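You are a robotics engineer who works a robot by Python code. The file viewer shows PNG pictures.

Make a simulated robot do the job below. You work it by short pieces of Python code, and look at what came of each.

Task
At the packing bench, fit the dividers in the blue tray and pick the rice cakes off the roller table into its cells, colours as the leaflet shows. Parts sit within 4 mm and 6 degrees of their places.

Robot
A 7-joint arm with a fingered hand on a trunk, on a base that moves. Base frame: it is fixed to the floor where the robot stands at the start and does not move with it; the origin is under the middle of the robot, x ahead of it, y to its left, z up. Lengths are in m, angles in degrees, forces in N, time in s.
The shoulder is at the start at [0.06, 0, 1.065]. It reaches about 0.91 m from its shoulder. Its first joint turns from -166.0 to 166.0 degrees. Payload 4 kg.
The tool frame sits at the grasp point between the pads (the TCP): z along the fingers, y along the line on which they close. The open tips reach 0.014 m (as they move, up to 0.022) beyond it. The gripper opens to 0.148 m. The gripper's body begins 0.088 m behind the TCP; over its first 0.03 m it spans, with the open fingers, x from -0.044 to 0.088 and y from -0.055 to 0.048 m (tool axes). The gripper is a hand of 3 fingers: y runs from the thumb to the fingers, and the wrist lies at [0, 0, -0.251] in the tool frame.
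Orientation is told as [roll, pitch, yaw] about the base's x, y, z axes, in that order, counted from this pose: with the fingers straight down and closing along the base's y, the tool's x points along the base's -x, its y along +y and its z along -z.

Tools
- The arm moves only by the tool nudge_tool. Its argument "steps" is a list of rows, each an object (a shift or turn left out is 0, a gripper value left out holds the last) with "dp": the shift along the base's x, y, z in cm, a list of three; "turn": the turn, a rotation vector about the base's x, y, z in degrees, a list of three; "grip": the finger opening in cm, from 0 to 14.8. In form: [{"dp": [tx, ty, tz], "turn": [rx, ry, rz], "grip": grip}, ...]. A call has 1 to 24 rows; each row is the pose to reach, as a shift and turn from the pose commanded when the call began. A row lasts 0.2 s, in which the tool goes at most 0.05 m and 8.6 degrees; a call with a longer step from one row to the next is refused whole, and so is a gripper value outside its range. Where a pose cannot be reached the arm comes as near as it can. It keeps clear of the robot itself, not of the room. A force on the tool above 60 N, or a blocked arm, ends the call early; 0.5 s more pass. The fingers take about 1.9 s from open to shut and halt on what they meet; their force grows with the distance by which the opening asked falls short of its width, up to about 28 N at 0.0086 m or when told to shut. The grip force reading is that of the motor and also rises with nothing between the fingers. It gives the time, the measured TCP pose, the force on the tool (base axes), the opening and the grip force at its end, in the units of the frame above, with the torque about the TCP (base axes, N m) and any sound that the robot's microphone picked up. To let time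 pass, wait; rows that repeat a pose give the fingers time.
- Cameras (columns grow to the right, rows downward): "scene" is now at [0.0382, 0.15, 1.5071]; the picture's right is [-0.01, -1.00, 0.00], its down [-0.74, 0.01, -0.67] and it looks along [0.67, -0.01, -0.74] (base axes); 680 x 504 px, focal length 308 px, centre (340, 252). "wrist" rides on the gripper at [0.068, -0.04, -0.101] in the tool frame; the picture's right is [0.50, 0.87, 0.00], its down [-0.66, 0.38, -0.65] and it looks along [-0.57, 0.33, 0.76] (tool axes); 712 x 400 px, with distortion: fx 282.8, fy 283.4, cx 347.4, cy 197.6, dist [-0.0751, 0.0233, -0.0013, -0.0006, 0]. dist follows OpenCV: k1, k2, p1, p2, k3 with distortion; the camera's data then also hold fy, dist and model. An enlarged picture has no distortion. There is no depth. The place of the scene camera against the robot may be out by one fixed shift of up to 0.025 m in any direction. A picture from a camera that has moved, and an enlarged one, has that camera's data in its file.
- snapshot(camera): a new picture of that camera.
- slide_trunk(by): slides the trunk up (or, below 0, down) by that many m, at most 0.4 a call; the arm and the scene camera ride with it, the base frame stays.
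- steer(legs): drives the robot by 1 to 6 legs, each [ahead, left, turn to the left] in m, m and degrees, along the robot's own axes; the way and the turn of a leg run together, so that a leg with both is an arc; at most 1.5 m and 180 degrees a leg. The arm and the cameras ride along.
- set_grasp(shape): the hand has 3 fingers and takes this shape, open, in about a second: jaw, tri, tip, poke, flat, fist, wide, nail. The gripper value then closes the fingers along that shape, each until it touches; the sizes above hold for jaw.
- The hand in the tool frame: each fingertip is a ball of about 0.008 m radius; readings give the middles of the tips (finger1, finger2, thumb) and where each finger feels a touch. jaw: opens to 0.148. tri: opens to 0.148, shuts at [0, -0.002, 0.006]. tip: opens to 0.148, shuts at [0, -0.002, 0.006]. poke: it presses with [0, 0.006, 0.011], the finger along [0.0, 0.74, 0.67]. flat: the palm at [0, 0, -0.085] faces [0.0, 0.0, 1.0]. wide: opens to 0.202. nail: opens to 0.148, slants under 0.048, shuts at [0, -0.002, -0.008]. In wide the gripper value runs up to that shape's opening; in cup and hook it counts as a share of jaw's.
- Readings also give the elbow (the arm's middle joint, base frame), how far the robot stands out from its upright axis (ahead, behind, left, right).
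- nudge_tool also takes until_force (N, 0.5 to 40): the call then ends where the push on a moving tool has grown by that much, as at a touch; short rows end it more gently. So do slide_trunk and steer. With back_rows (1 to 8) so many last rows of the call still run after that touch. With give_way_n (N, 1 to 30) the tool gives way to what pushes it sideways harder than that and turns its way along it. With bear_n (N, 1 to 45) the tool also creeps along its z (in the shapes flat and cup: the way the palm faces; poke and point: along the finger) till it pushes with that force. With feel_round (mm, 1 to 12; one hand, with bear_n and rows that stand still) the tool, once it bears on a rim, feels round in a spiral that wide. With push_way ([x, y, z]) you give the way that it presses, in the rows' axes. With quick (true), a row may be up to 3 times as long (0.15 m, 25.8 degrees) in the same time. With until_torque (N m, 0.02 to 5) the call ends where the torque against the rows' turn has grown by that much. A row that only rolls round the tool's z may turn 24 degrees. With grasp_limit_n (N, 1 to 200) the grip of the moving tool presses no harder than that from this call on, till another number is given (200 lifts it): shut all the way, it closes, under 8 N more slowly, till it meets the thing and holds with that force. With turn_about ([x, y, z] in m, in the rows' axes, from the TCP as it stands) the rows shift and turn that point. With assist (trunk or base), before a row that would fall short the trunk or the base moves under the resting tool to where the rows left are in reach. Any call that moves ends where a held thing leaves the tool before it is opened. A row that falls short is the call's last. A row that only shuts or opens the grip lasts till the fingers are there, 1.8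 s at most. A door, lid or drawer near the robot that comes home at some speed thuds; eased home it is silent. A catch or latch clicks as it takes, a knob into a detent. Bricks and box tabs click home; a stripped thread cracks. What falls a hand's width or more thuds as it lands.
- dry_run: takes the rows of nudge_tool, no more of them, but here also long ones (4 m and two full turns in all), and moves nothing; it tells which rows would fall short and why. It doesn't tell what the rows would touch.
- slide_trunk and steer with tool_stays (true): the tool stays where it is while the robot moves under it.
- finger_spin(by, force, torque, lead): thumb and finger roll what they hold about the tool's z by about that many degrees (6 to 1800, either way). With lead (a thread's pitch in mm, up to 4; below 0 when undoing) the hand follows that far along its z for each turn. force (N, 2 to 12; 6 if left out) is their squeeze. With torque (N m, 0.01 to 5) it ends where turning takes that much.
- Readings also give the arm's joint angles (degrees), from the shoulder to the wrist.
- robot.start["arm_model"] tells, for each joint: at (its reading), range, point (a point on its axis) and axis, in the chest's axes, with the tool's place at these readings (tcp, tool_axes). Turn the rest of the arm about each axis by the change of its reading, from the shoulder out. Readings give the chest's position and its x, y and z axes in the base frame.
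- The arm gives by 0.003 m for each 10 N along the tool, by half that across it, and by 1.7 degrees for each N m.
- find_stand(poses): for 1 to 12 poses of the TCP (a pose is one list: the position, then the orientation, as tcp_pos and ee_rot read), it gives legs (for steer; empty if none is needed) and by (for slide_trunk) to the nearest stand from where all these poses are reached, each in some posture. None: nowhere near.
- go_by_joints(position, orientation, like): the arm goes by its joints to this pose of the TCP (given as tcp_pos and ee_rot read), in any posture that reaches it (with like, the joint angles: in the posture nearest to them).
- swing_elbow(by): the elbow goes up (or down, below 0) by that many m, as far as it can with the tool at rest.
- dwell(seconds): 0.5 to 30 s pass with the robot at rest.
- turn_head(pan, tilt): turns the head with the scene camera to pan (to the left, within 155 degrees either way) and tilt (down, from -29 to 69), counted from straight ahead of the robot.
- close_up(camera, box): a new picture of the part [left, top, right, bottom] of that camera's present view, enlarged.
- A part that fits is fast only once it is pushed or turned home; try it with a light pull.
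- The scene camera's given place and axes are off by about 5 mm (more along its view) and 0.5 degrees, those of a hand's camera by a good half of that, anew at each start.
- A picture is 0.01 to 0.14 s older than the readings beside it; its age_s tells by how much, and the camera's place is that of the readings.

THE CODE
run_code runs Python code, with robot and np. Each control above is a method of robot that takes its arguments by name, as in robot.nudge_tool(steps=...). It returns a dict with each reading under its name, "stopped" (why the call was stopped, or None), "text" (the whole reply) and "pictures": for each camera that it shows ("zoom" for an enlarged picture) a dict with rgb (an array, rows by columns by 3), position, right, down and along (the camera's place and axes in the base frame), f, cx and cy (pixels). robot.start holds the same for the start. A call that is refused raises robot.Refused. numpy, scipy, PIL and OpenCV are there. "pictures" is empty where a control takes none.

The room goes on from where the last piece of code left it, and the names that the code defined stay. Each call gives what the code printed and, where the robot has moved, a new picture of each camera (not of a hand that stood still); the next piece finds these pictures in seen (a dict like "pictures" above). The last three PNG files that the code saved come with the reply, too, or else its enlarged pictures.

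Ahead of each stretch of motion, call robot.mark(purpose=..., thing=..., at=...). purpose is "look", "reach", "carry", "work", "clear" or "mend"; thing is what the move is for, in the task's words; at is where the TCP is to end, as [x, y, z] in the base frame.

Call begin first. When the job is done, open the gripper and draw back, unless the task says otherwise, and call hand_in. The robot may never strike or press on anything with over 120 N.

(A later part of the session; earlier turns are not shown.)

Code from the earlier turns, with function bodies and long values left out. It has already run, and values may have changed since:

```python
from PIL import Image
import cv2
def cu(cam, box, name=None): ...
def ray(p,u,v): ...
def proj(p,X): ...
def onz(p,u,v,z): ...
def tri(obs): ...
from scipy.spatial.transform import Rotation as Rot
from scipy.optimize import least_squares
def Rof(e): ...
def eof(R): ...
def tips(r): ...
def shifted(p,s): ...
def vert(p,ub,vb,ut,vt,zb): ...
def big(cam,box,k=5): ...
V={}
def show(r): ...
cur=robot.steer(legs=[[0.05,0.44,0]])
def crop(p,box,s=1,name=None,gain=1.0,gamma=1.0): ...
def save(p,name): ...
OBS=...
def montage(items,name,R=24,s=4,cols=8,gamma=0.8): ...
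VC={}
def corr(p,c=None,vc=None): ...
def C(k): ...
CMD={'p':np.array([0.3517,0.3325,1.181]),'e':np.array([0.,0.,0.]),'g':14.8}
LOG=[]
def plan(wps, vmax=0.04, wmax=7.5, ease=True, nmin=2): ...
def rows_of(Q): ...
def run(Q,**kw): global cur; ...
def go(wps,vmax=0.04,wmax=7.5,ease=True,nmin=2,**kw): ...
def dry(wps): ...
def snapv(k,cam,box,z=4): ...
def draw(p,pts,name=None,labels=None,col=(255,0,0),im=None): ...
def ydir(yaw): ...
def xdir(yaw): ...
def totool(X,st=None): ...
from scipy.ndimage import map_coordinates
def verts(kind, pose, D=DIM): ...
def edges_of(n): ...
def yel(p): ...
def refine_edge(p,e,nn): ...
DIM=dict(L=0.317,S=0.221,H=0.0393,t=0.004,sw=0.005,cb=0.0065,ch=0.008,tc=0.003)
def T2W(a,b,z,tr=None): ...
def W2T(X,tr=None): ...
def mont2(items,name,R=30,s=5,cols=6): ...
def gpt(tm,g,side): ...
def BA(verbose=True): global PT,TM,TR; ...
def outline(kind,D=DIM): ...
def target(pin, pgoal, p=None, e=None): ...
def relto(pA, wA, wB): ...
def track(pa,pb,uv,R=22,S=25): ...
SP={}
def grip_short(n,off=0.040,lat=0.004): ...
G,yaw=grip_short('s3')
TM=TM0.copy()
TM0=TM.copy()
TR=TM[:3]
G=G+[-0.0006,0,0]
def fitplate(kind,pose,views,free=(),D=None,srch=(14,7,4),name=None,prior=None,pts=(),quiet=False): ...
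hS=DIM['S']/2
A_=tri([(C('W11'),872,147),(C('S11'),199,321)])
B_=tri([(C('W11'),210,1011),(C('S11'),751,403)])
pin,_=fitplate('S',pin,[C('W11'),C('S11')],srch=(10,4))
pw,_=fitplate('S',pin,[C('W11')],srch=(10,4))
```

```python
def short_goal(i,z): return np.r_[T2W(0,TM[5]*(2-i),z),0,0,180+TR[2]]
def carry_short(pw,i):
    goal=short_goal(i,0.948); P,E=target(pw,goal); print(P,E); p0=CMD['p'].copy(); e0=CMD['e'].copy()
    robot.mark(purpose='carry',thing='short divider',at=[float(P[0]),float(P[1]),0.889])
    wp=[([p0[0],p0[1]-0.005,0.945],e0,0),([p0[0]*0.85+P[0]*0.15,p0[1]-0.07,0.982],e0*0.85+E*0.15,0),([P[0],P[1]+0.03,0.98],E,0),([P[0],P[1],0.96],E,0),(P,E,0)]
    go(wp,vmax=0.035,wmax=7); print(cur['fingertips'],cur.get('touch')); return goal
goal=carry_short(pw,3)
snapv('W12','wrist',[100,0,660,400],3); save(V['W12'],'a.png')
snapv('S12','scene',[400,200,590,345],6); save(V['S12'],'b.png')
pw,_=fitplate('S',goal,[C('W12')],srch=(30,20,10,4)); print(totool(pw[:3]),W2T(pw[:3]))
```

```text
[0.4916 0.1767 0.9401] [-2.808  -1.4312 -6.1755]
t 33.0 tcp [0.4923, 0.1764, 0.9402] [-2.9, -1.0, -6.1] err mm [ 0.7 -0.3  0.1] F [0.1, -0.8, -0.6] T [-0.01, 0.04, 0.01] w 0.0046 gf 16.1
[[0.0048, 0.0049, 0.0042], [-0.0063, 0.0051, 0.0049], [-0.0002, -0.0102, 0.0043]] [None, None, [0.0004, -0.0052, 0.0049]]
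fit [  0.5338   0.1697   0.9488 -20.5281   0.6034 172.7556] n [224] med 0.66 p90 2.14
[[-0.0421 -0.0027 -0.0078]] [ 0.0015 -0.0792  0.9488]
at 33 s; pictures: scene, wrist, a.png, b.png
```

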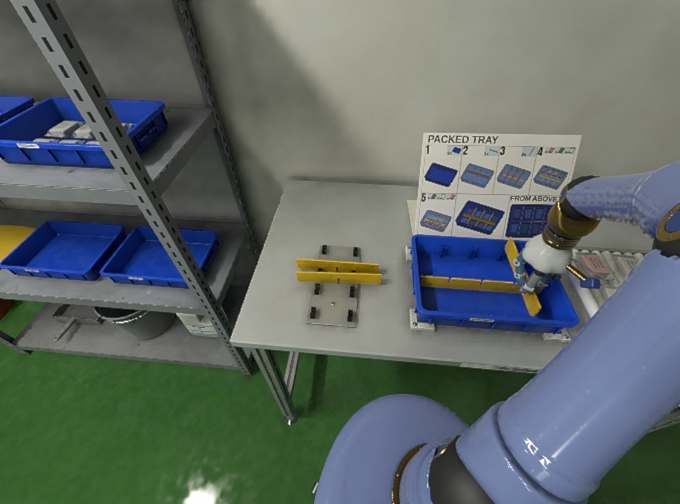

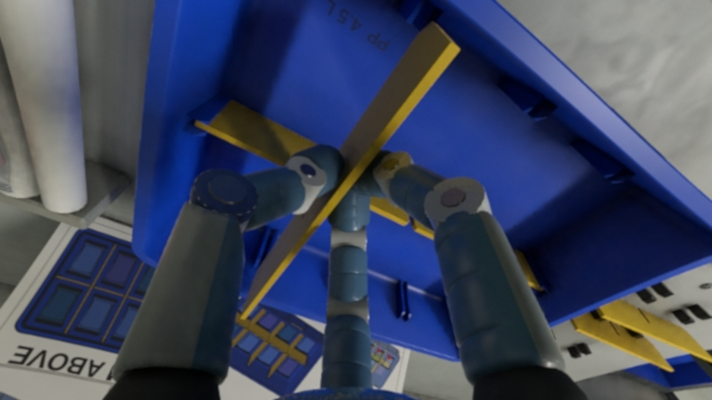

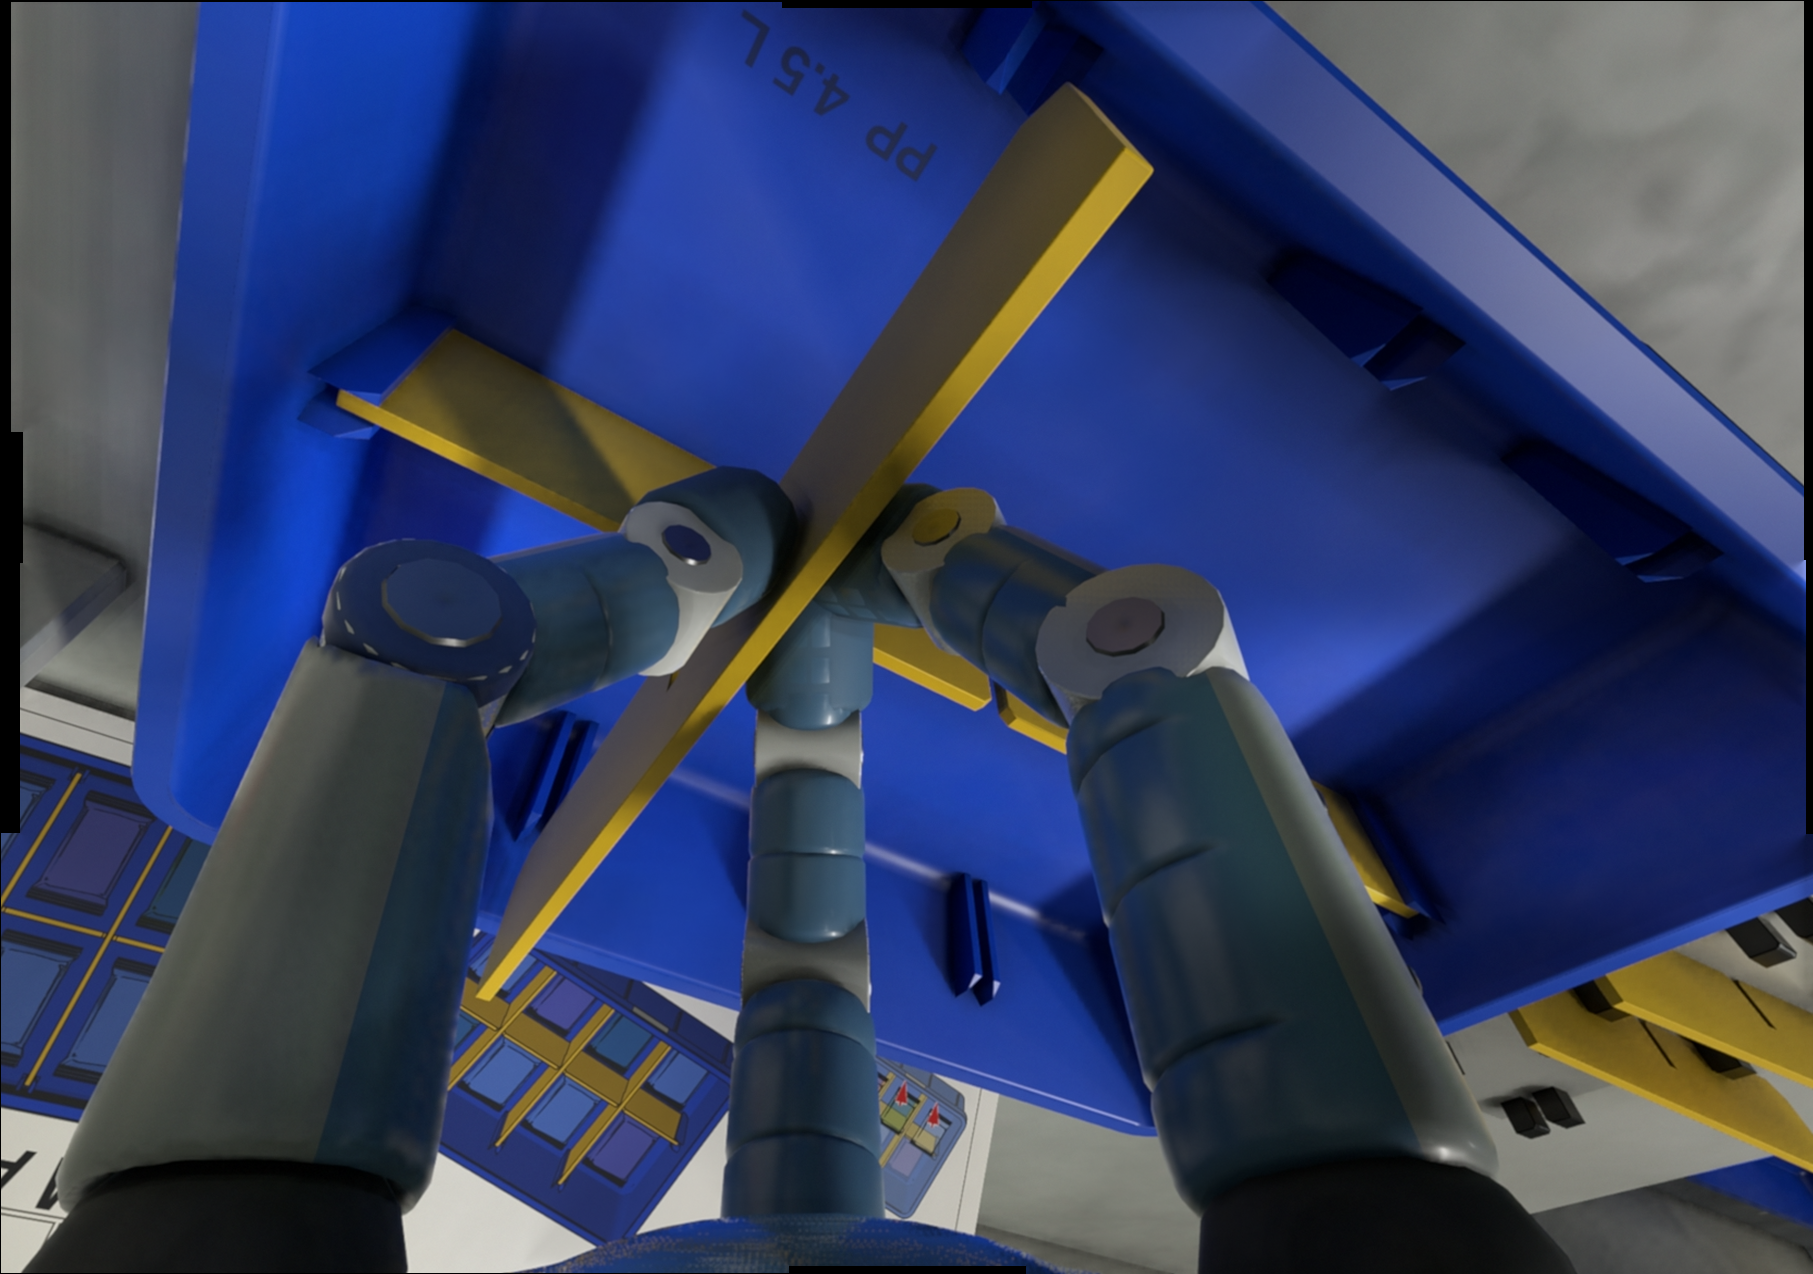

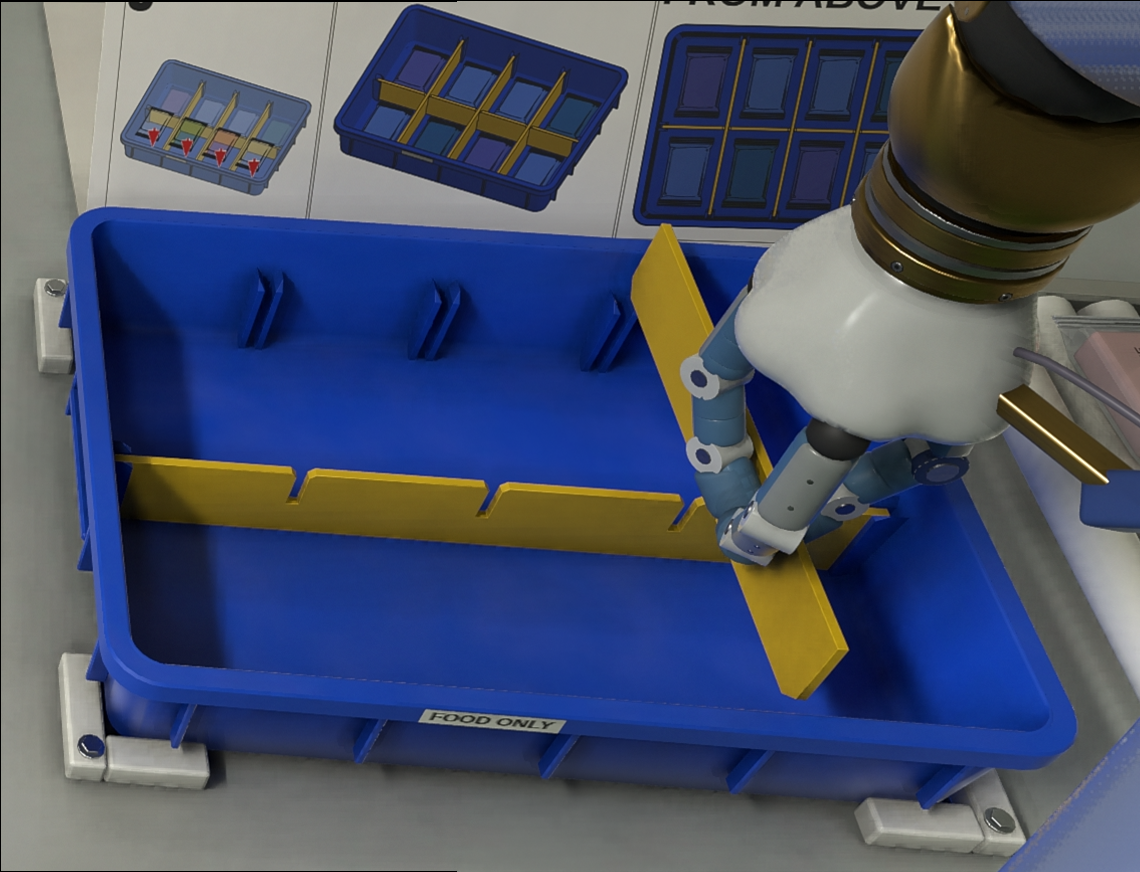

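```python
yel_gray=yel
def yel_blue(p):
    a=p['rgb'].astype(np.float32); return 0.45+1.0*((a[...,0]-a[...,2])/(a[...,0]+a[...,2]+10)+0.03)
yel=yel_blue
w=C('W12'); s=C('S12')
pw,_=fitplate('S',goal,[w],srch=(25,15,8,4),pts=[(0,[hS,0,0],(1139,159)),(0,[-hS,0,0],(483,997))]); print(totool(pw[:3]),W2T(pw[:3]))
pb,_=fitplate('S',pw,[w,s],srch=(12,8,4),name='b.png',pts=[(0,[hS,0,0],(1139,159)),(0,[-hS,0,0],(483,997))]); print(totool(pb[:3]),W2T(pb[:3]))
pL,_=fitplate('L',np.r_[TR[0],TR[1],0.896,0,0,90+TR[2]],[w,s,C('W9')],srch=(12,8,4),prior=[.01,.01,.01,.1,.1,10]); print(W2T(pL[:3]))
it=[]
for g,v in [('N1','W12'),('N2','W12'),('F1','W12'),('F3','W12'),('GR','W12'),('F2','S12')]:
    uv=proj(C(v),np.array([gpt(TM,g,1),gpt(TM,g,-1)])); print(g,v,uv.ravel())
    it.append((g+' '+v,V[v],*uv.mean(0)))
mont2(it,'a.png',R=50,s=4,cols=3)
```

```text
fit [  0.534    0.1696   0.9489  -0.4425  -2.0109 173.708 ] n [109] med 0.17 p90 0.8
[[-0.0424 -0.0027 -0.0078]] [ 0.0018 -0.0792  0.9489]
fit [  0.5341   0.1699   0.9483  -0.2815  -1.7015 173.5979] n [108, 179] med 0.3 p90 2.09
[[-0.0423 -0.0024 -0.0072]] [ 0.0018 -0.079   0.9483]
fit [ 0.5402  0.2488  0.8957 -0.1005 -0.0076 83.953 ] n [132, 283, 196] med 0.39 p90 1.78
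[-0.0006  0.0001  0.8957]
N1 W12 [1723.8028  551.4789 1692.5514  526.1791]
N2 W12 [1465.3202  342.2224 1422.6984  307.7176]
F1 W12 [ 981.4719 1005.7272  956.1866  996.8554]
F3 W12 [551.9053 855.0062 516.2222 842.4862]
GR W12 [299.4197 418.9413 309.0749 371.9575]
F2 S12 [432.9008 278.4585 457.2976 280.0336]
at 33 s; pictures: a.png
```

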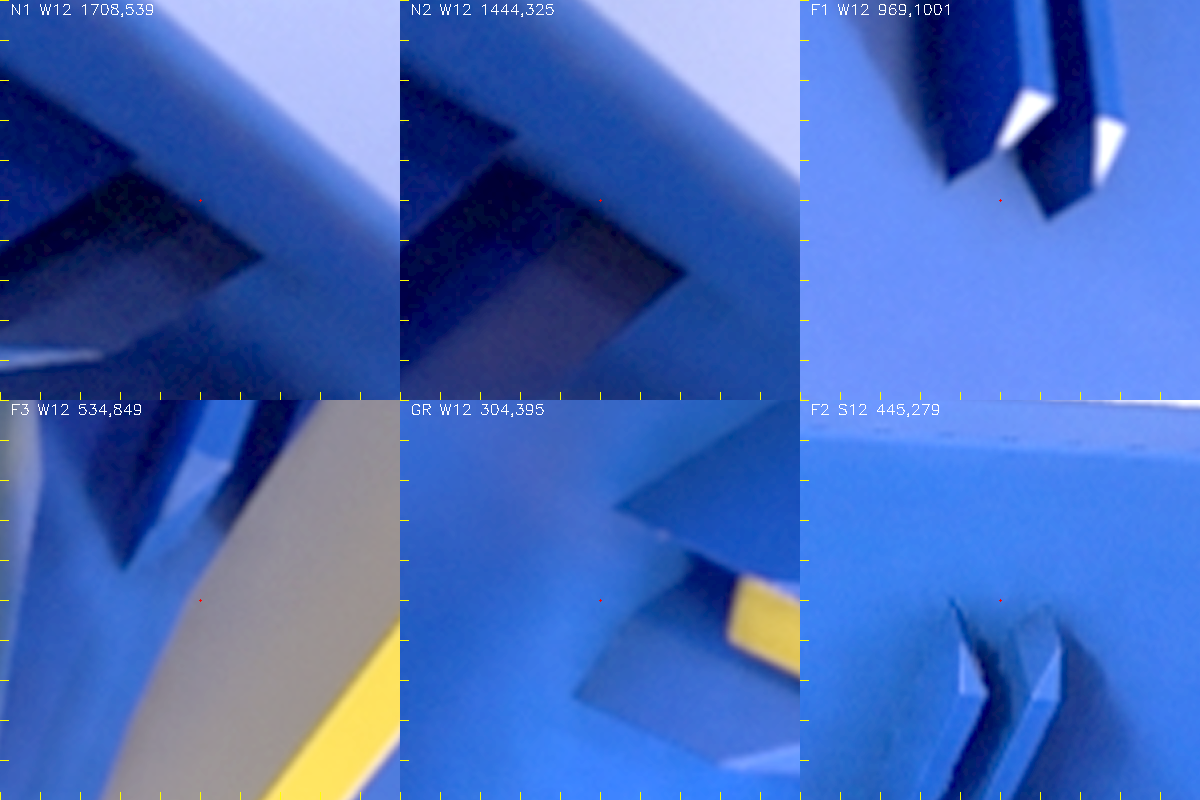

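```python
def insert_short(pw,i,pitch=0.3):
    goal=np.r_[T2W(-0.0005,TM[5]*(2-i),0.944),0,pitch,180+TR[2]]
    P,E=target(pw,goal); print('corr',(P-CMD['p'])*1000,E-CMD['e'])
    robot.mark(purpose='carry',thing='short divider',at=(P+[0,0,-0.048]).tolist())
    Q=[np.r_[P+[0,0,-d],E,0] for d in (-0.002,0.0,0.004,0.008,0.014,0.022,0.03,0.038,0.044,0.047,0.05,0.0525)]
    Q[0][:6]=(Q[0][:6]+np.r_[CMD['p'],CMD['e']])/2
    run(Q,until_force=4.0); print(cur['fingertips'],cur.get('touch'))
insert_short(pw,3)
snapv('W13','wrist',[100,0,660,400],3); save(V['W13'],'a.png')
snapv('S13','scene',[400,200,590,345],6); save(V['S13'],'b.png')
pw,_=fitplate('S',short_goal(3,cur['tcp_pos'][2]+0.008),[C('W13')],srch=(25,15,8,4)); print(totool(pw[:3]),W2T(pw[:3]))
```

```text
corr [-1.9047  0.0881 -6.5997] [-0.4481 -2.3099  0.1755]
STOPPED stopped in row 12: the force on the tool changed by as much as was asked; the commanded pose now lies on the row's line, as far along as the tool got
t 36.3 tcp [0.4895, 0.1758, 0.8865] [-3.4, -3.3, -5.5] err mm [0. 0. 0.] F [1.1, -0.2, 0.2] T [-0.01, 0.03, -0.04] w 0.0046 gf 16.3
[[0.0048, 0.0049, 0.0042], [-0.0063, 0.0051, 0.0049], [-0.0002, -0.0102, 0.0043]] [None, None, [0.0007, -0.0048, 0.0052]]
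fit [  0.5296   0.1669   0.9043   0.4117  -3.6257 175.2072] n [65] med 0.11 p90 0.95
[[-0.0417 -0.0059 -0.0151]] [-0.0023 -0.0824  0.9043]
at 36 s; pictures: scene, wrist, a.png, b.png
```

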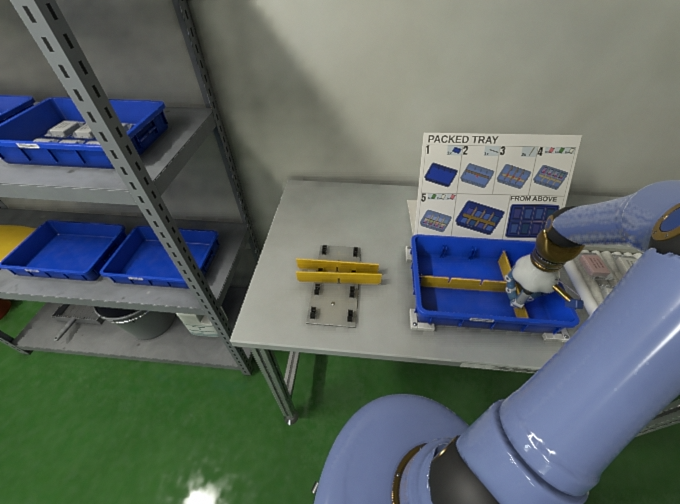

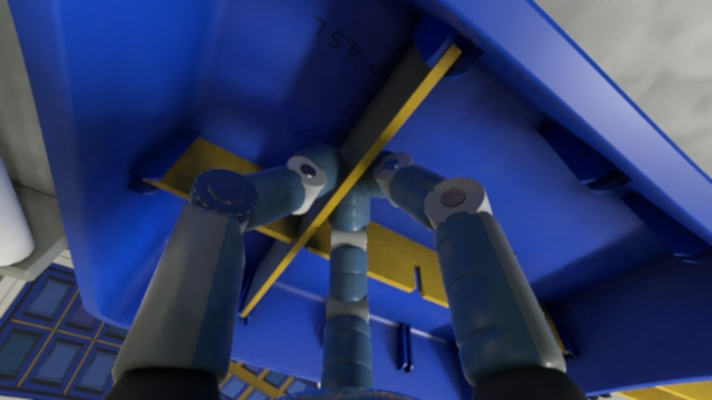

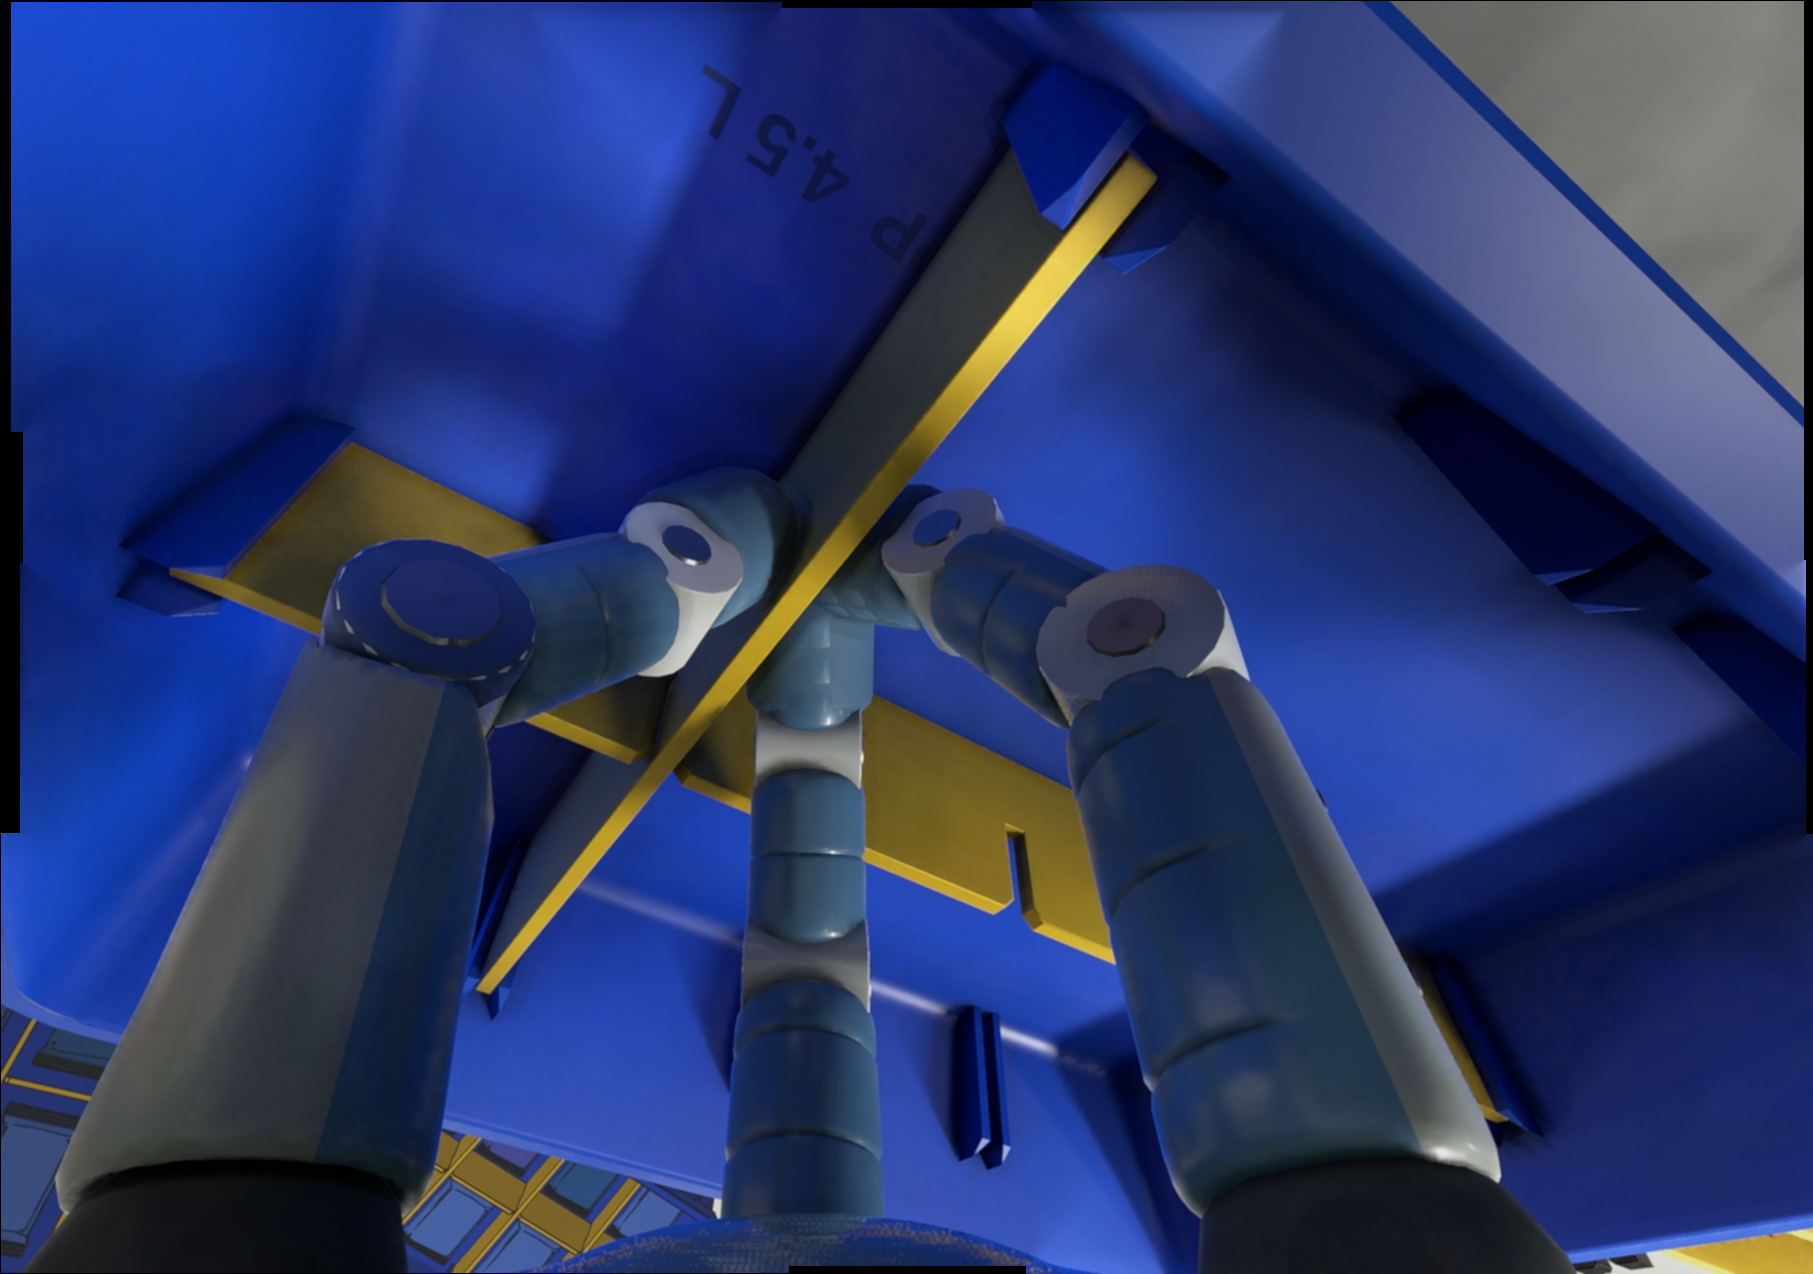

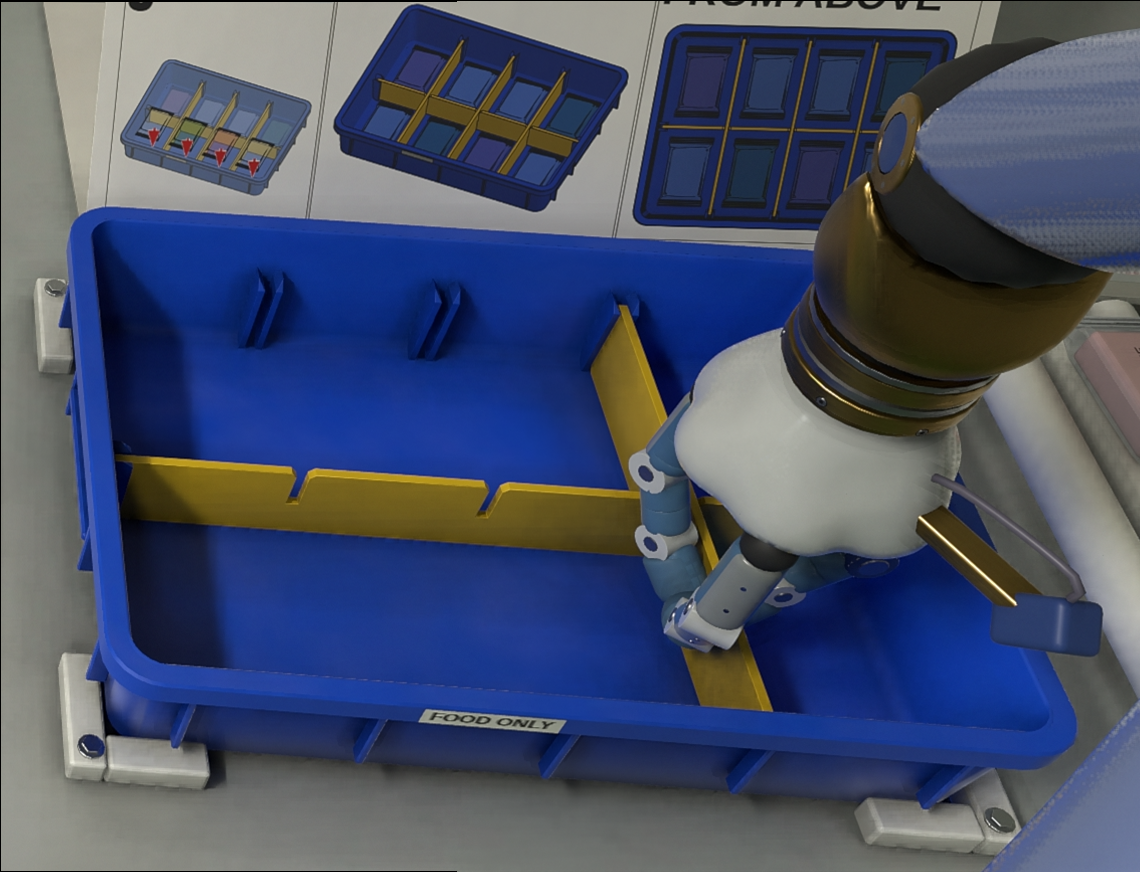

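```python
def run(Q,**kw):
    global cur
    Q=np.atleast_2d(Q)
    for i in range(0,len(Q),24):
        q=Q[i:i+24]
        cur=robot.nudge_tool(steps=rows_of(q),**kw)
        if cur['stopped']:
            path=np.vstack([np.r_[CMD['p'],CMD['e'],CMD['g']],q]); t=np.linspace(0,len(path)-1,400)
            D=np.stack([np.interp(t,np.arange(len(path)),path[:,k]) for k in range(7)],1)
            b=D[np.argmin(np.linalg.norm(D[:,:3]-cur['tcp_pos'],axis=1))]
            CMD['p']=b[:3].copy(); CMD['e']=b[3:6].copy(); CMD['g']=b[6]; print('STOPPED',cur['stopped']); break
        CMD['p']=q[-1,:3].copy(); CMD['e']=q[-1,3:6].copy(); CMD['g']=q[-1,6]
    LOG.append((CMD['p'].copy(),CMD['e'].copy(),cur['tcp_pos'],cur['ee_rot']))
    print('t',cur['time_s'],'tcp',cur['tcp_pos'],cur['ee_rot'],'err mm',np.round((np.array(cur['tcp_pos'])-CMD['p'])*1000,1),'F',cur['force'],'T',cur['torque'],'w',cur['width'],'gf',cur['grip_force'])
    return cur
CMD['p']=np.array([0.4897,0.1765,0.8865]); CMD['e']=np.array([-3.35,-3.35,-5.7])
def release_and_next(n,lat=0.005):
    p0=CMD['p'].copy(); e0=CMD['e'].copy()
    robot.mark(purpose='clear',thing='short divider',at=(p0+[0,0,0.06]).tolist())
    run([np.r_[p0,e0,2.0]])
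    G,yaw=grip_short(n,lat=lat); e1=np.array([0,0,yaw])
    wp=[(p0+[0,0,0.03],e0,2.0),(p0+[0.005,0.04,0.075],e0*0.9+e1*0.1,2.5),([G[0]-0.003,G[1]-0.05,0.962],e1,3.0),([G[0],G[1],0.925],e1,3.0)]
    robot.mark(purpose='reach',thing='short divider',at=G.tolist())
    go(wp); return G,yaw
G,yaw=release_and_next('s2')
yel=yel_gray
snapv('W14','wrist',[100,0,660,400],3); save(V['W14'],'a.png')
pp,_=fitplate('S',SP['s2'],[C('W14')],prior=[.01,.01,.00005,.05,.05,10]); print(totool(pp[:3]),totool(SP['s2'][:3]),totool(SP['s1'][:3]),cur['fingertips'])
```

```text
t 37.5 tcp [0.4894, 0.1757, 0.886] [-3.4, -3.4, -5.5] err mm [-0.3 -0.8 -0.5] F [0.0, 0.5, 1.1] T [0.03, 0.02, -0.01] w 0.0208 gf 0.1
t 41.6 tcp [0.5766, 0.6531, 0.9262] [0.0, -0.2, -93.5] err mm [1.  3.4 1.2] F [0.4, -0.6, 0.1] T [0.0, 0.0, 0.0] w 0.0312 gf 0.1
fit [ 0.5688  0.6111  0.8977 -0.1737  0.3519 86.8345] n [210] med 0.21 p90 0.64
[[-0.0423 -0.0052  0.0287]] [[-0.0434 -0.0055  0.0287]] [[-0.0379  0.0328  0.0286]] [[0.0203, 0.0114, 0.0061], [-0.0192, 0.0116, 0.0063], [0.0001, -0.0227, 0.0053]]
at 42 s; pictures: scene, wrist, a.png
```

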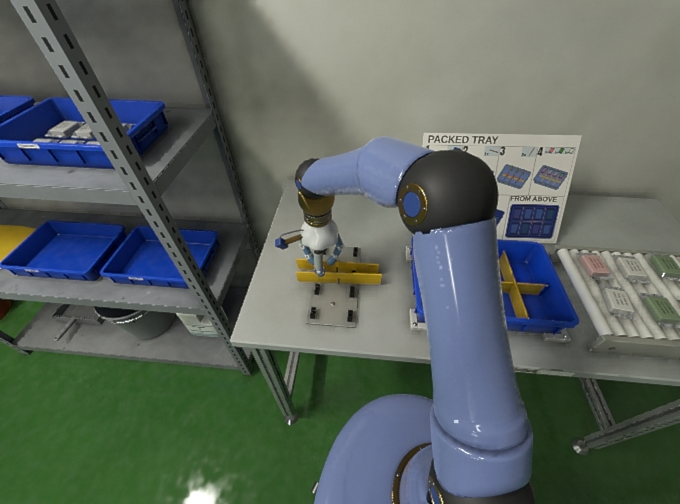

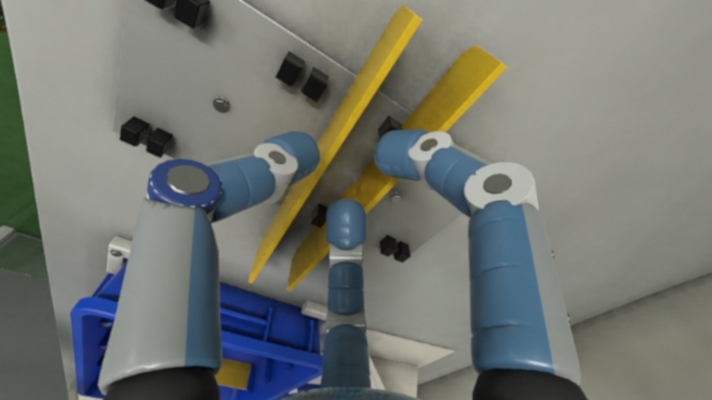

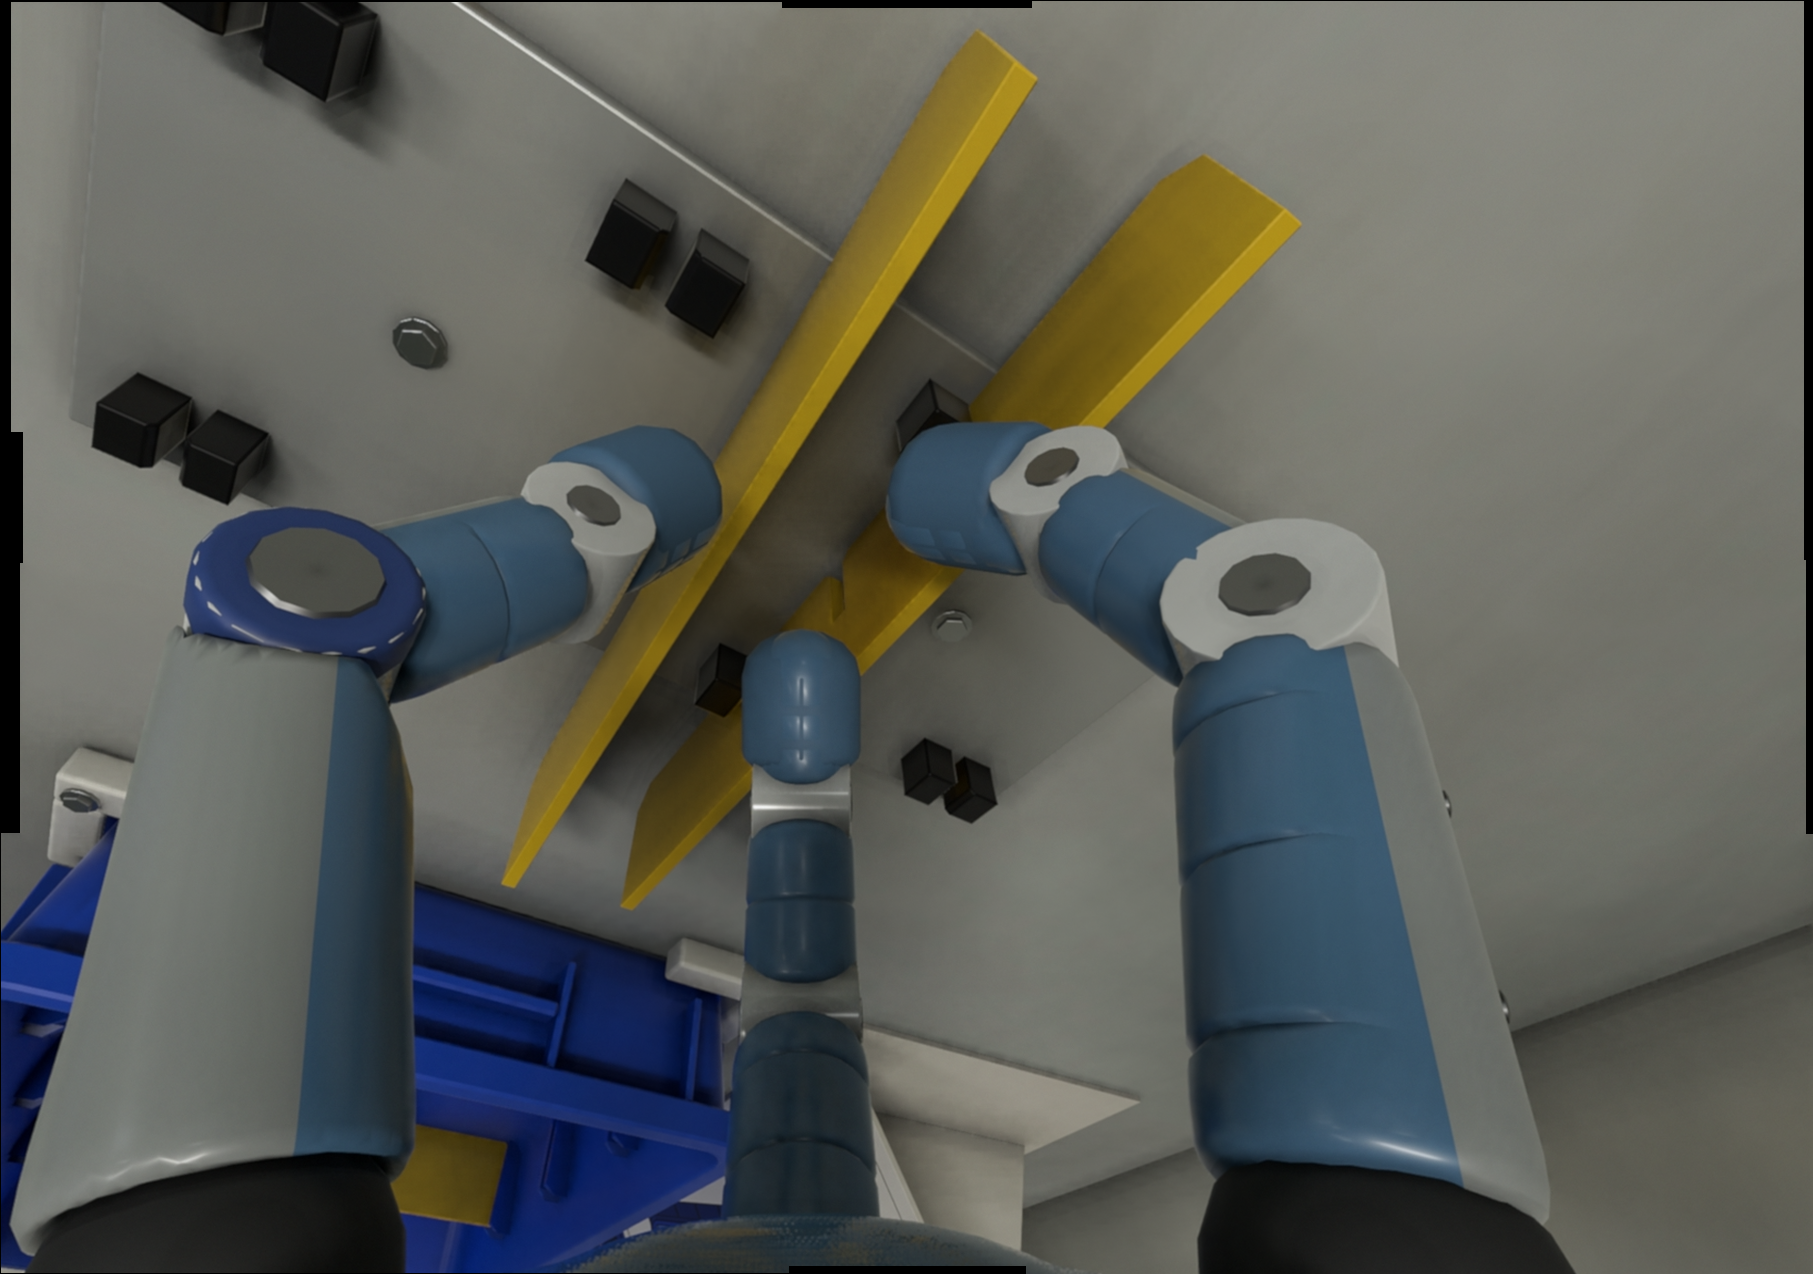

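```python
def pick_short(n,G,yaw,k):
    robot.mark(purpose='reach',thing='short divider',at=G.tolist())
    go([(G,yaw,CMD['g'])],vmax=0.015)
    run([np.r_[G,0,0,yaw,0.0]],grasp_limit_n=16); print(cur['fingertips'],cur.get('touch'))
    robot.mark(purpose='carry',thing='short divider',at=[0.5,0.25,0.89])
    go([(G+[0,0,0.02],yaw,0)],vmax=0.008,ease=False); print(cur['fingertips'],cur.get('touch'))
    snapv(k,'wrist',[100,0,660,400],3); save(V[k],'a.png')
G=G+[-0.0008,-0.001,-0.0005]
pick_short('s2',G,yaw,'W15')
pw,_=fitplate('S',SP['s2']+[0.001,0,0.019,-2,-1,0],[C('W15')],srch=(30,20,10,4)); print(totool(pw[:3]),proj(C('W15'),verts('S',pw)[[0,1]]))
```

```text
t 42.7 tcp [0.5752, 0.6473, 0.8894] [0.0, -0.2, -93.5] err mm [ 0.4 -1.4 -0.6] F [0.8, 0.8, 0.8] T [-0.02, 0.01, -0.02] w 0.0312 gf 0.1
t 44.2 tcp [0.5751, 0.6474, 0.8899] [0.1, -0.2, -93.5] err mm [ 0.3 -1.3 -0.1] F [-0.1, -0.9, 0.3] T [0.0, -0.06, 0.02] w 0.0052 gf 11.5
[[0.0085, 0.0055, 0.0055], [-0.0062, 0.0038, 0.0065], [0.0, -0.0153, 0.0072]] [None, [-0.0045, -0.0009, 0.0068], [-0.0002, -0.0069, 0.0057]]
t 45.2 tcp [0.5743, 0.6491, 0.9095] [0.1, -0.1, -93.5] err mm [-0.5  0.4 -0.5] F [-0.2, -0.7, -0.3] T [0.01, -0.01, 0.02] w 0.0037 gf 15.8
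[[0.0062, 0.0044, 0.0046], [-0.0049, 0.0037, 0.0051], [-0.0002, -0.011, 0.0061]] [None, None, [0.0006, -0.0063, 0.0055]]
fit [ 0.5678  0.6103  0.9179 -1.6904 -0.934  86.4624] n [203] med 0.13 p90 0.52
[[-0.0391 -0.0041 -0.0084]] [[ 487.0007 1005.3676]
 [1162.2937  136.6944]]
at 45 s; pictures: scene, wrist, a.png
```

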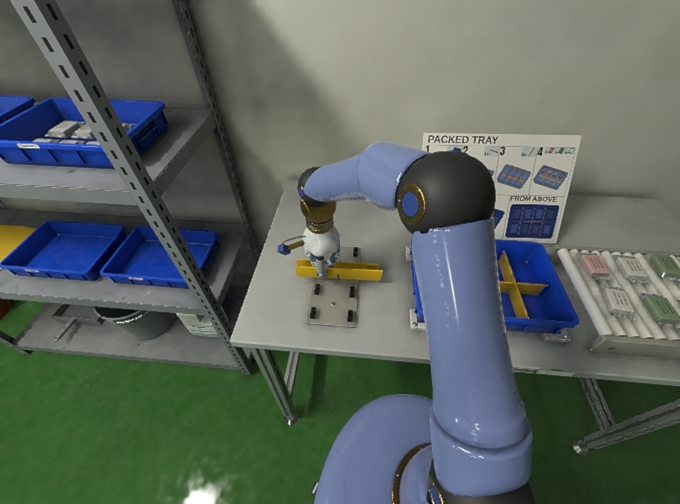

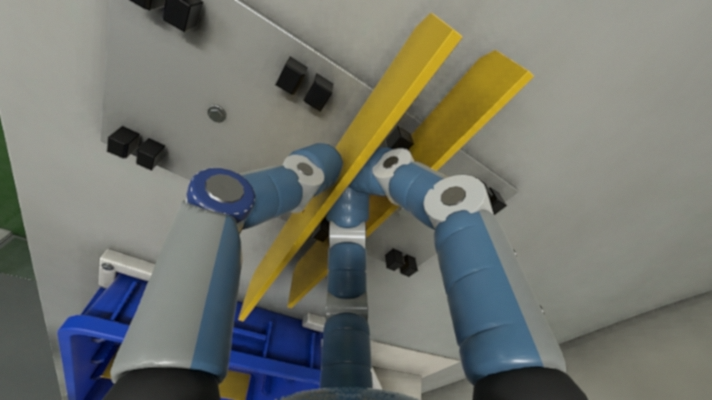

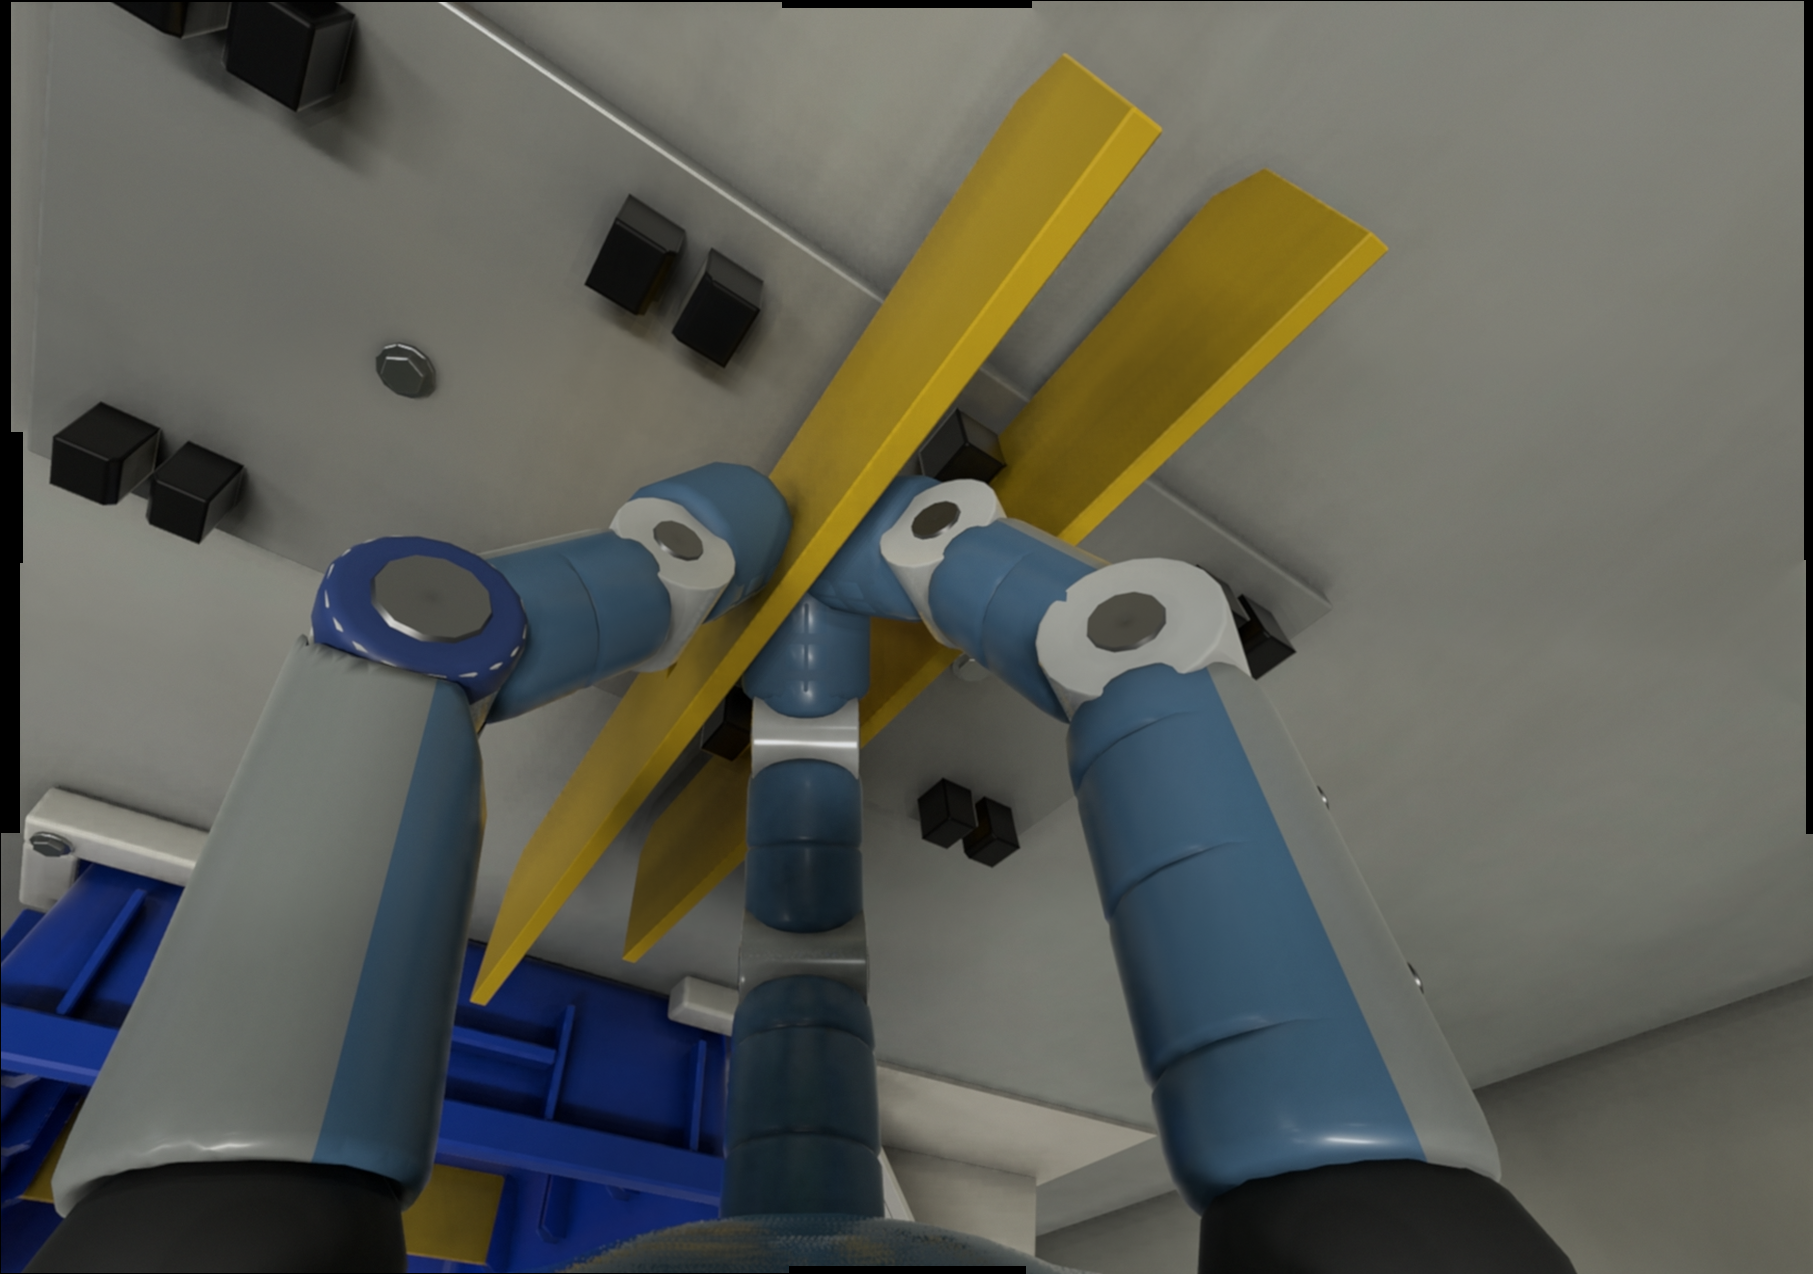

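```python
def sagged(pw,deg):
    R=Rot.from_euler('xyz',pw[3:6],degrees=True); dR=Rot.from_rotvec(R.apply([0,1,0])*np.radians(deg))
    return np.r_[CMD['p']+dR.apply(pw[:3]-CMD['p']),(dR*R).as_euler('xyz',degrees=True)]
goal=carry_short(sagged(pw,-1.5),2)
yel=yel_blue
snapv('W16','wrist',[100,0,660,400],3); save(V['W16'],'a.png')
snapv('S16','scene',[400,200,590,345],6); save(V['S16'],'b.png')
pw,_=fitplate('S',goal,[C('W16')],srch=(30,20,10,4)); print(totool(pw[:3]),W2T(pw[:3]),proj(C('W16'),verts('S',pw)[[0,1]]))
```

```text
[0.5028 0.2571 0.9393] [-1.7055 -2.4236 -5.7809]
t 49.4 tcp [0.5027, 0.2587, 0.9399] [-2.0, -2.4, -5.8] err mm [-0.1  1.6  0.6] F [-0.5, 0.3, -0.6] T [0.04, 0.02, 0.01] w 0.004 gf 15.8
[[0.0049, 0.0038, 0.0047], [-0.0049, 0.0037, 0.0051], [-0.0002, -0.011, 0.0061]] [None, None, [-0.0002, -0.0061, 0.0052]]
fit [  0.5414   0.2507   0.9475  -0.3917  -0.1731 173.9982] n [171] med 0.17 p90 0.91
[[-0.0396 -0.0042 -0.0058]] [0.0004 0.0022 0.9475] [[ 493.152   993.5145]
 [1162.8568  141.9239]]
at 49 s; pictures: scene, wrist, a.png, b.png
```

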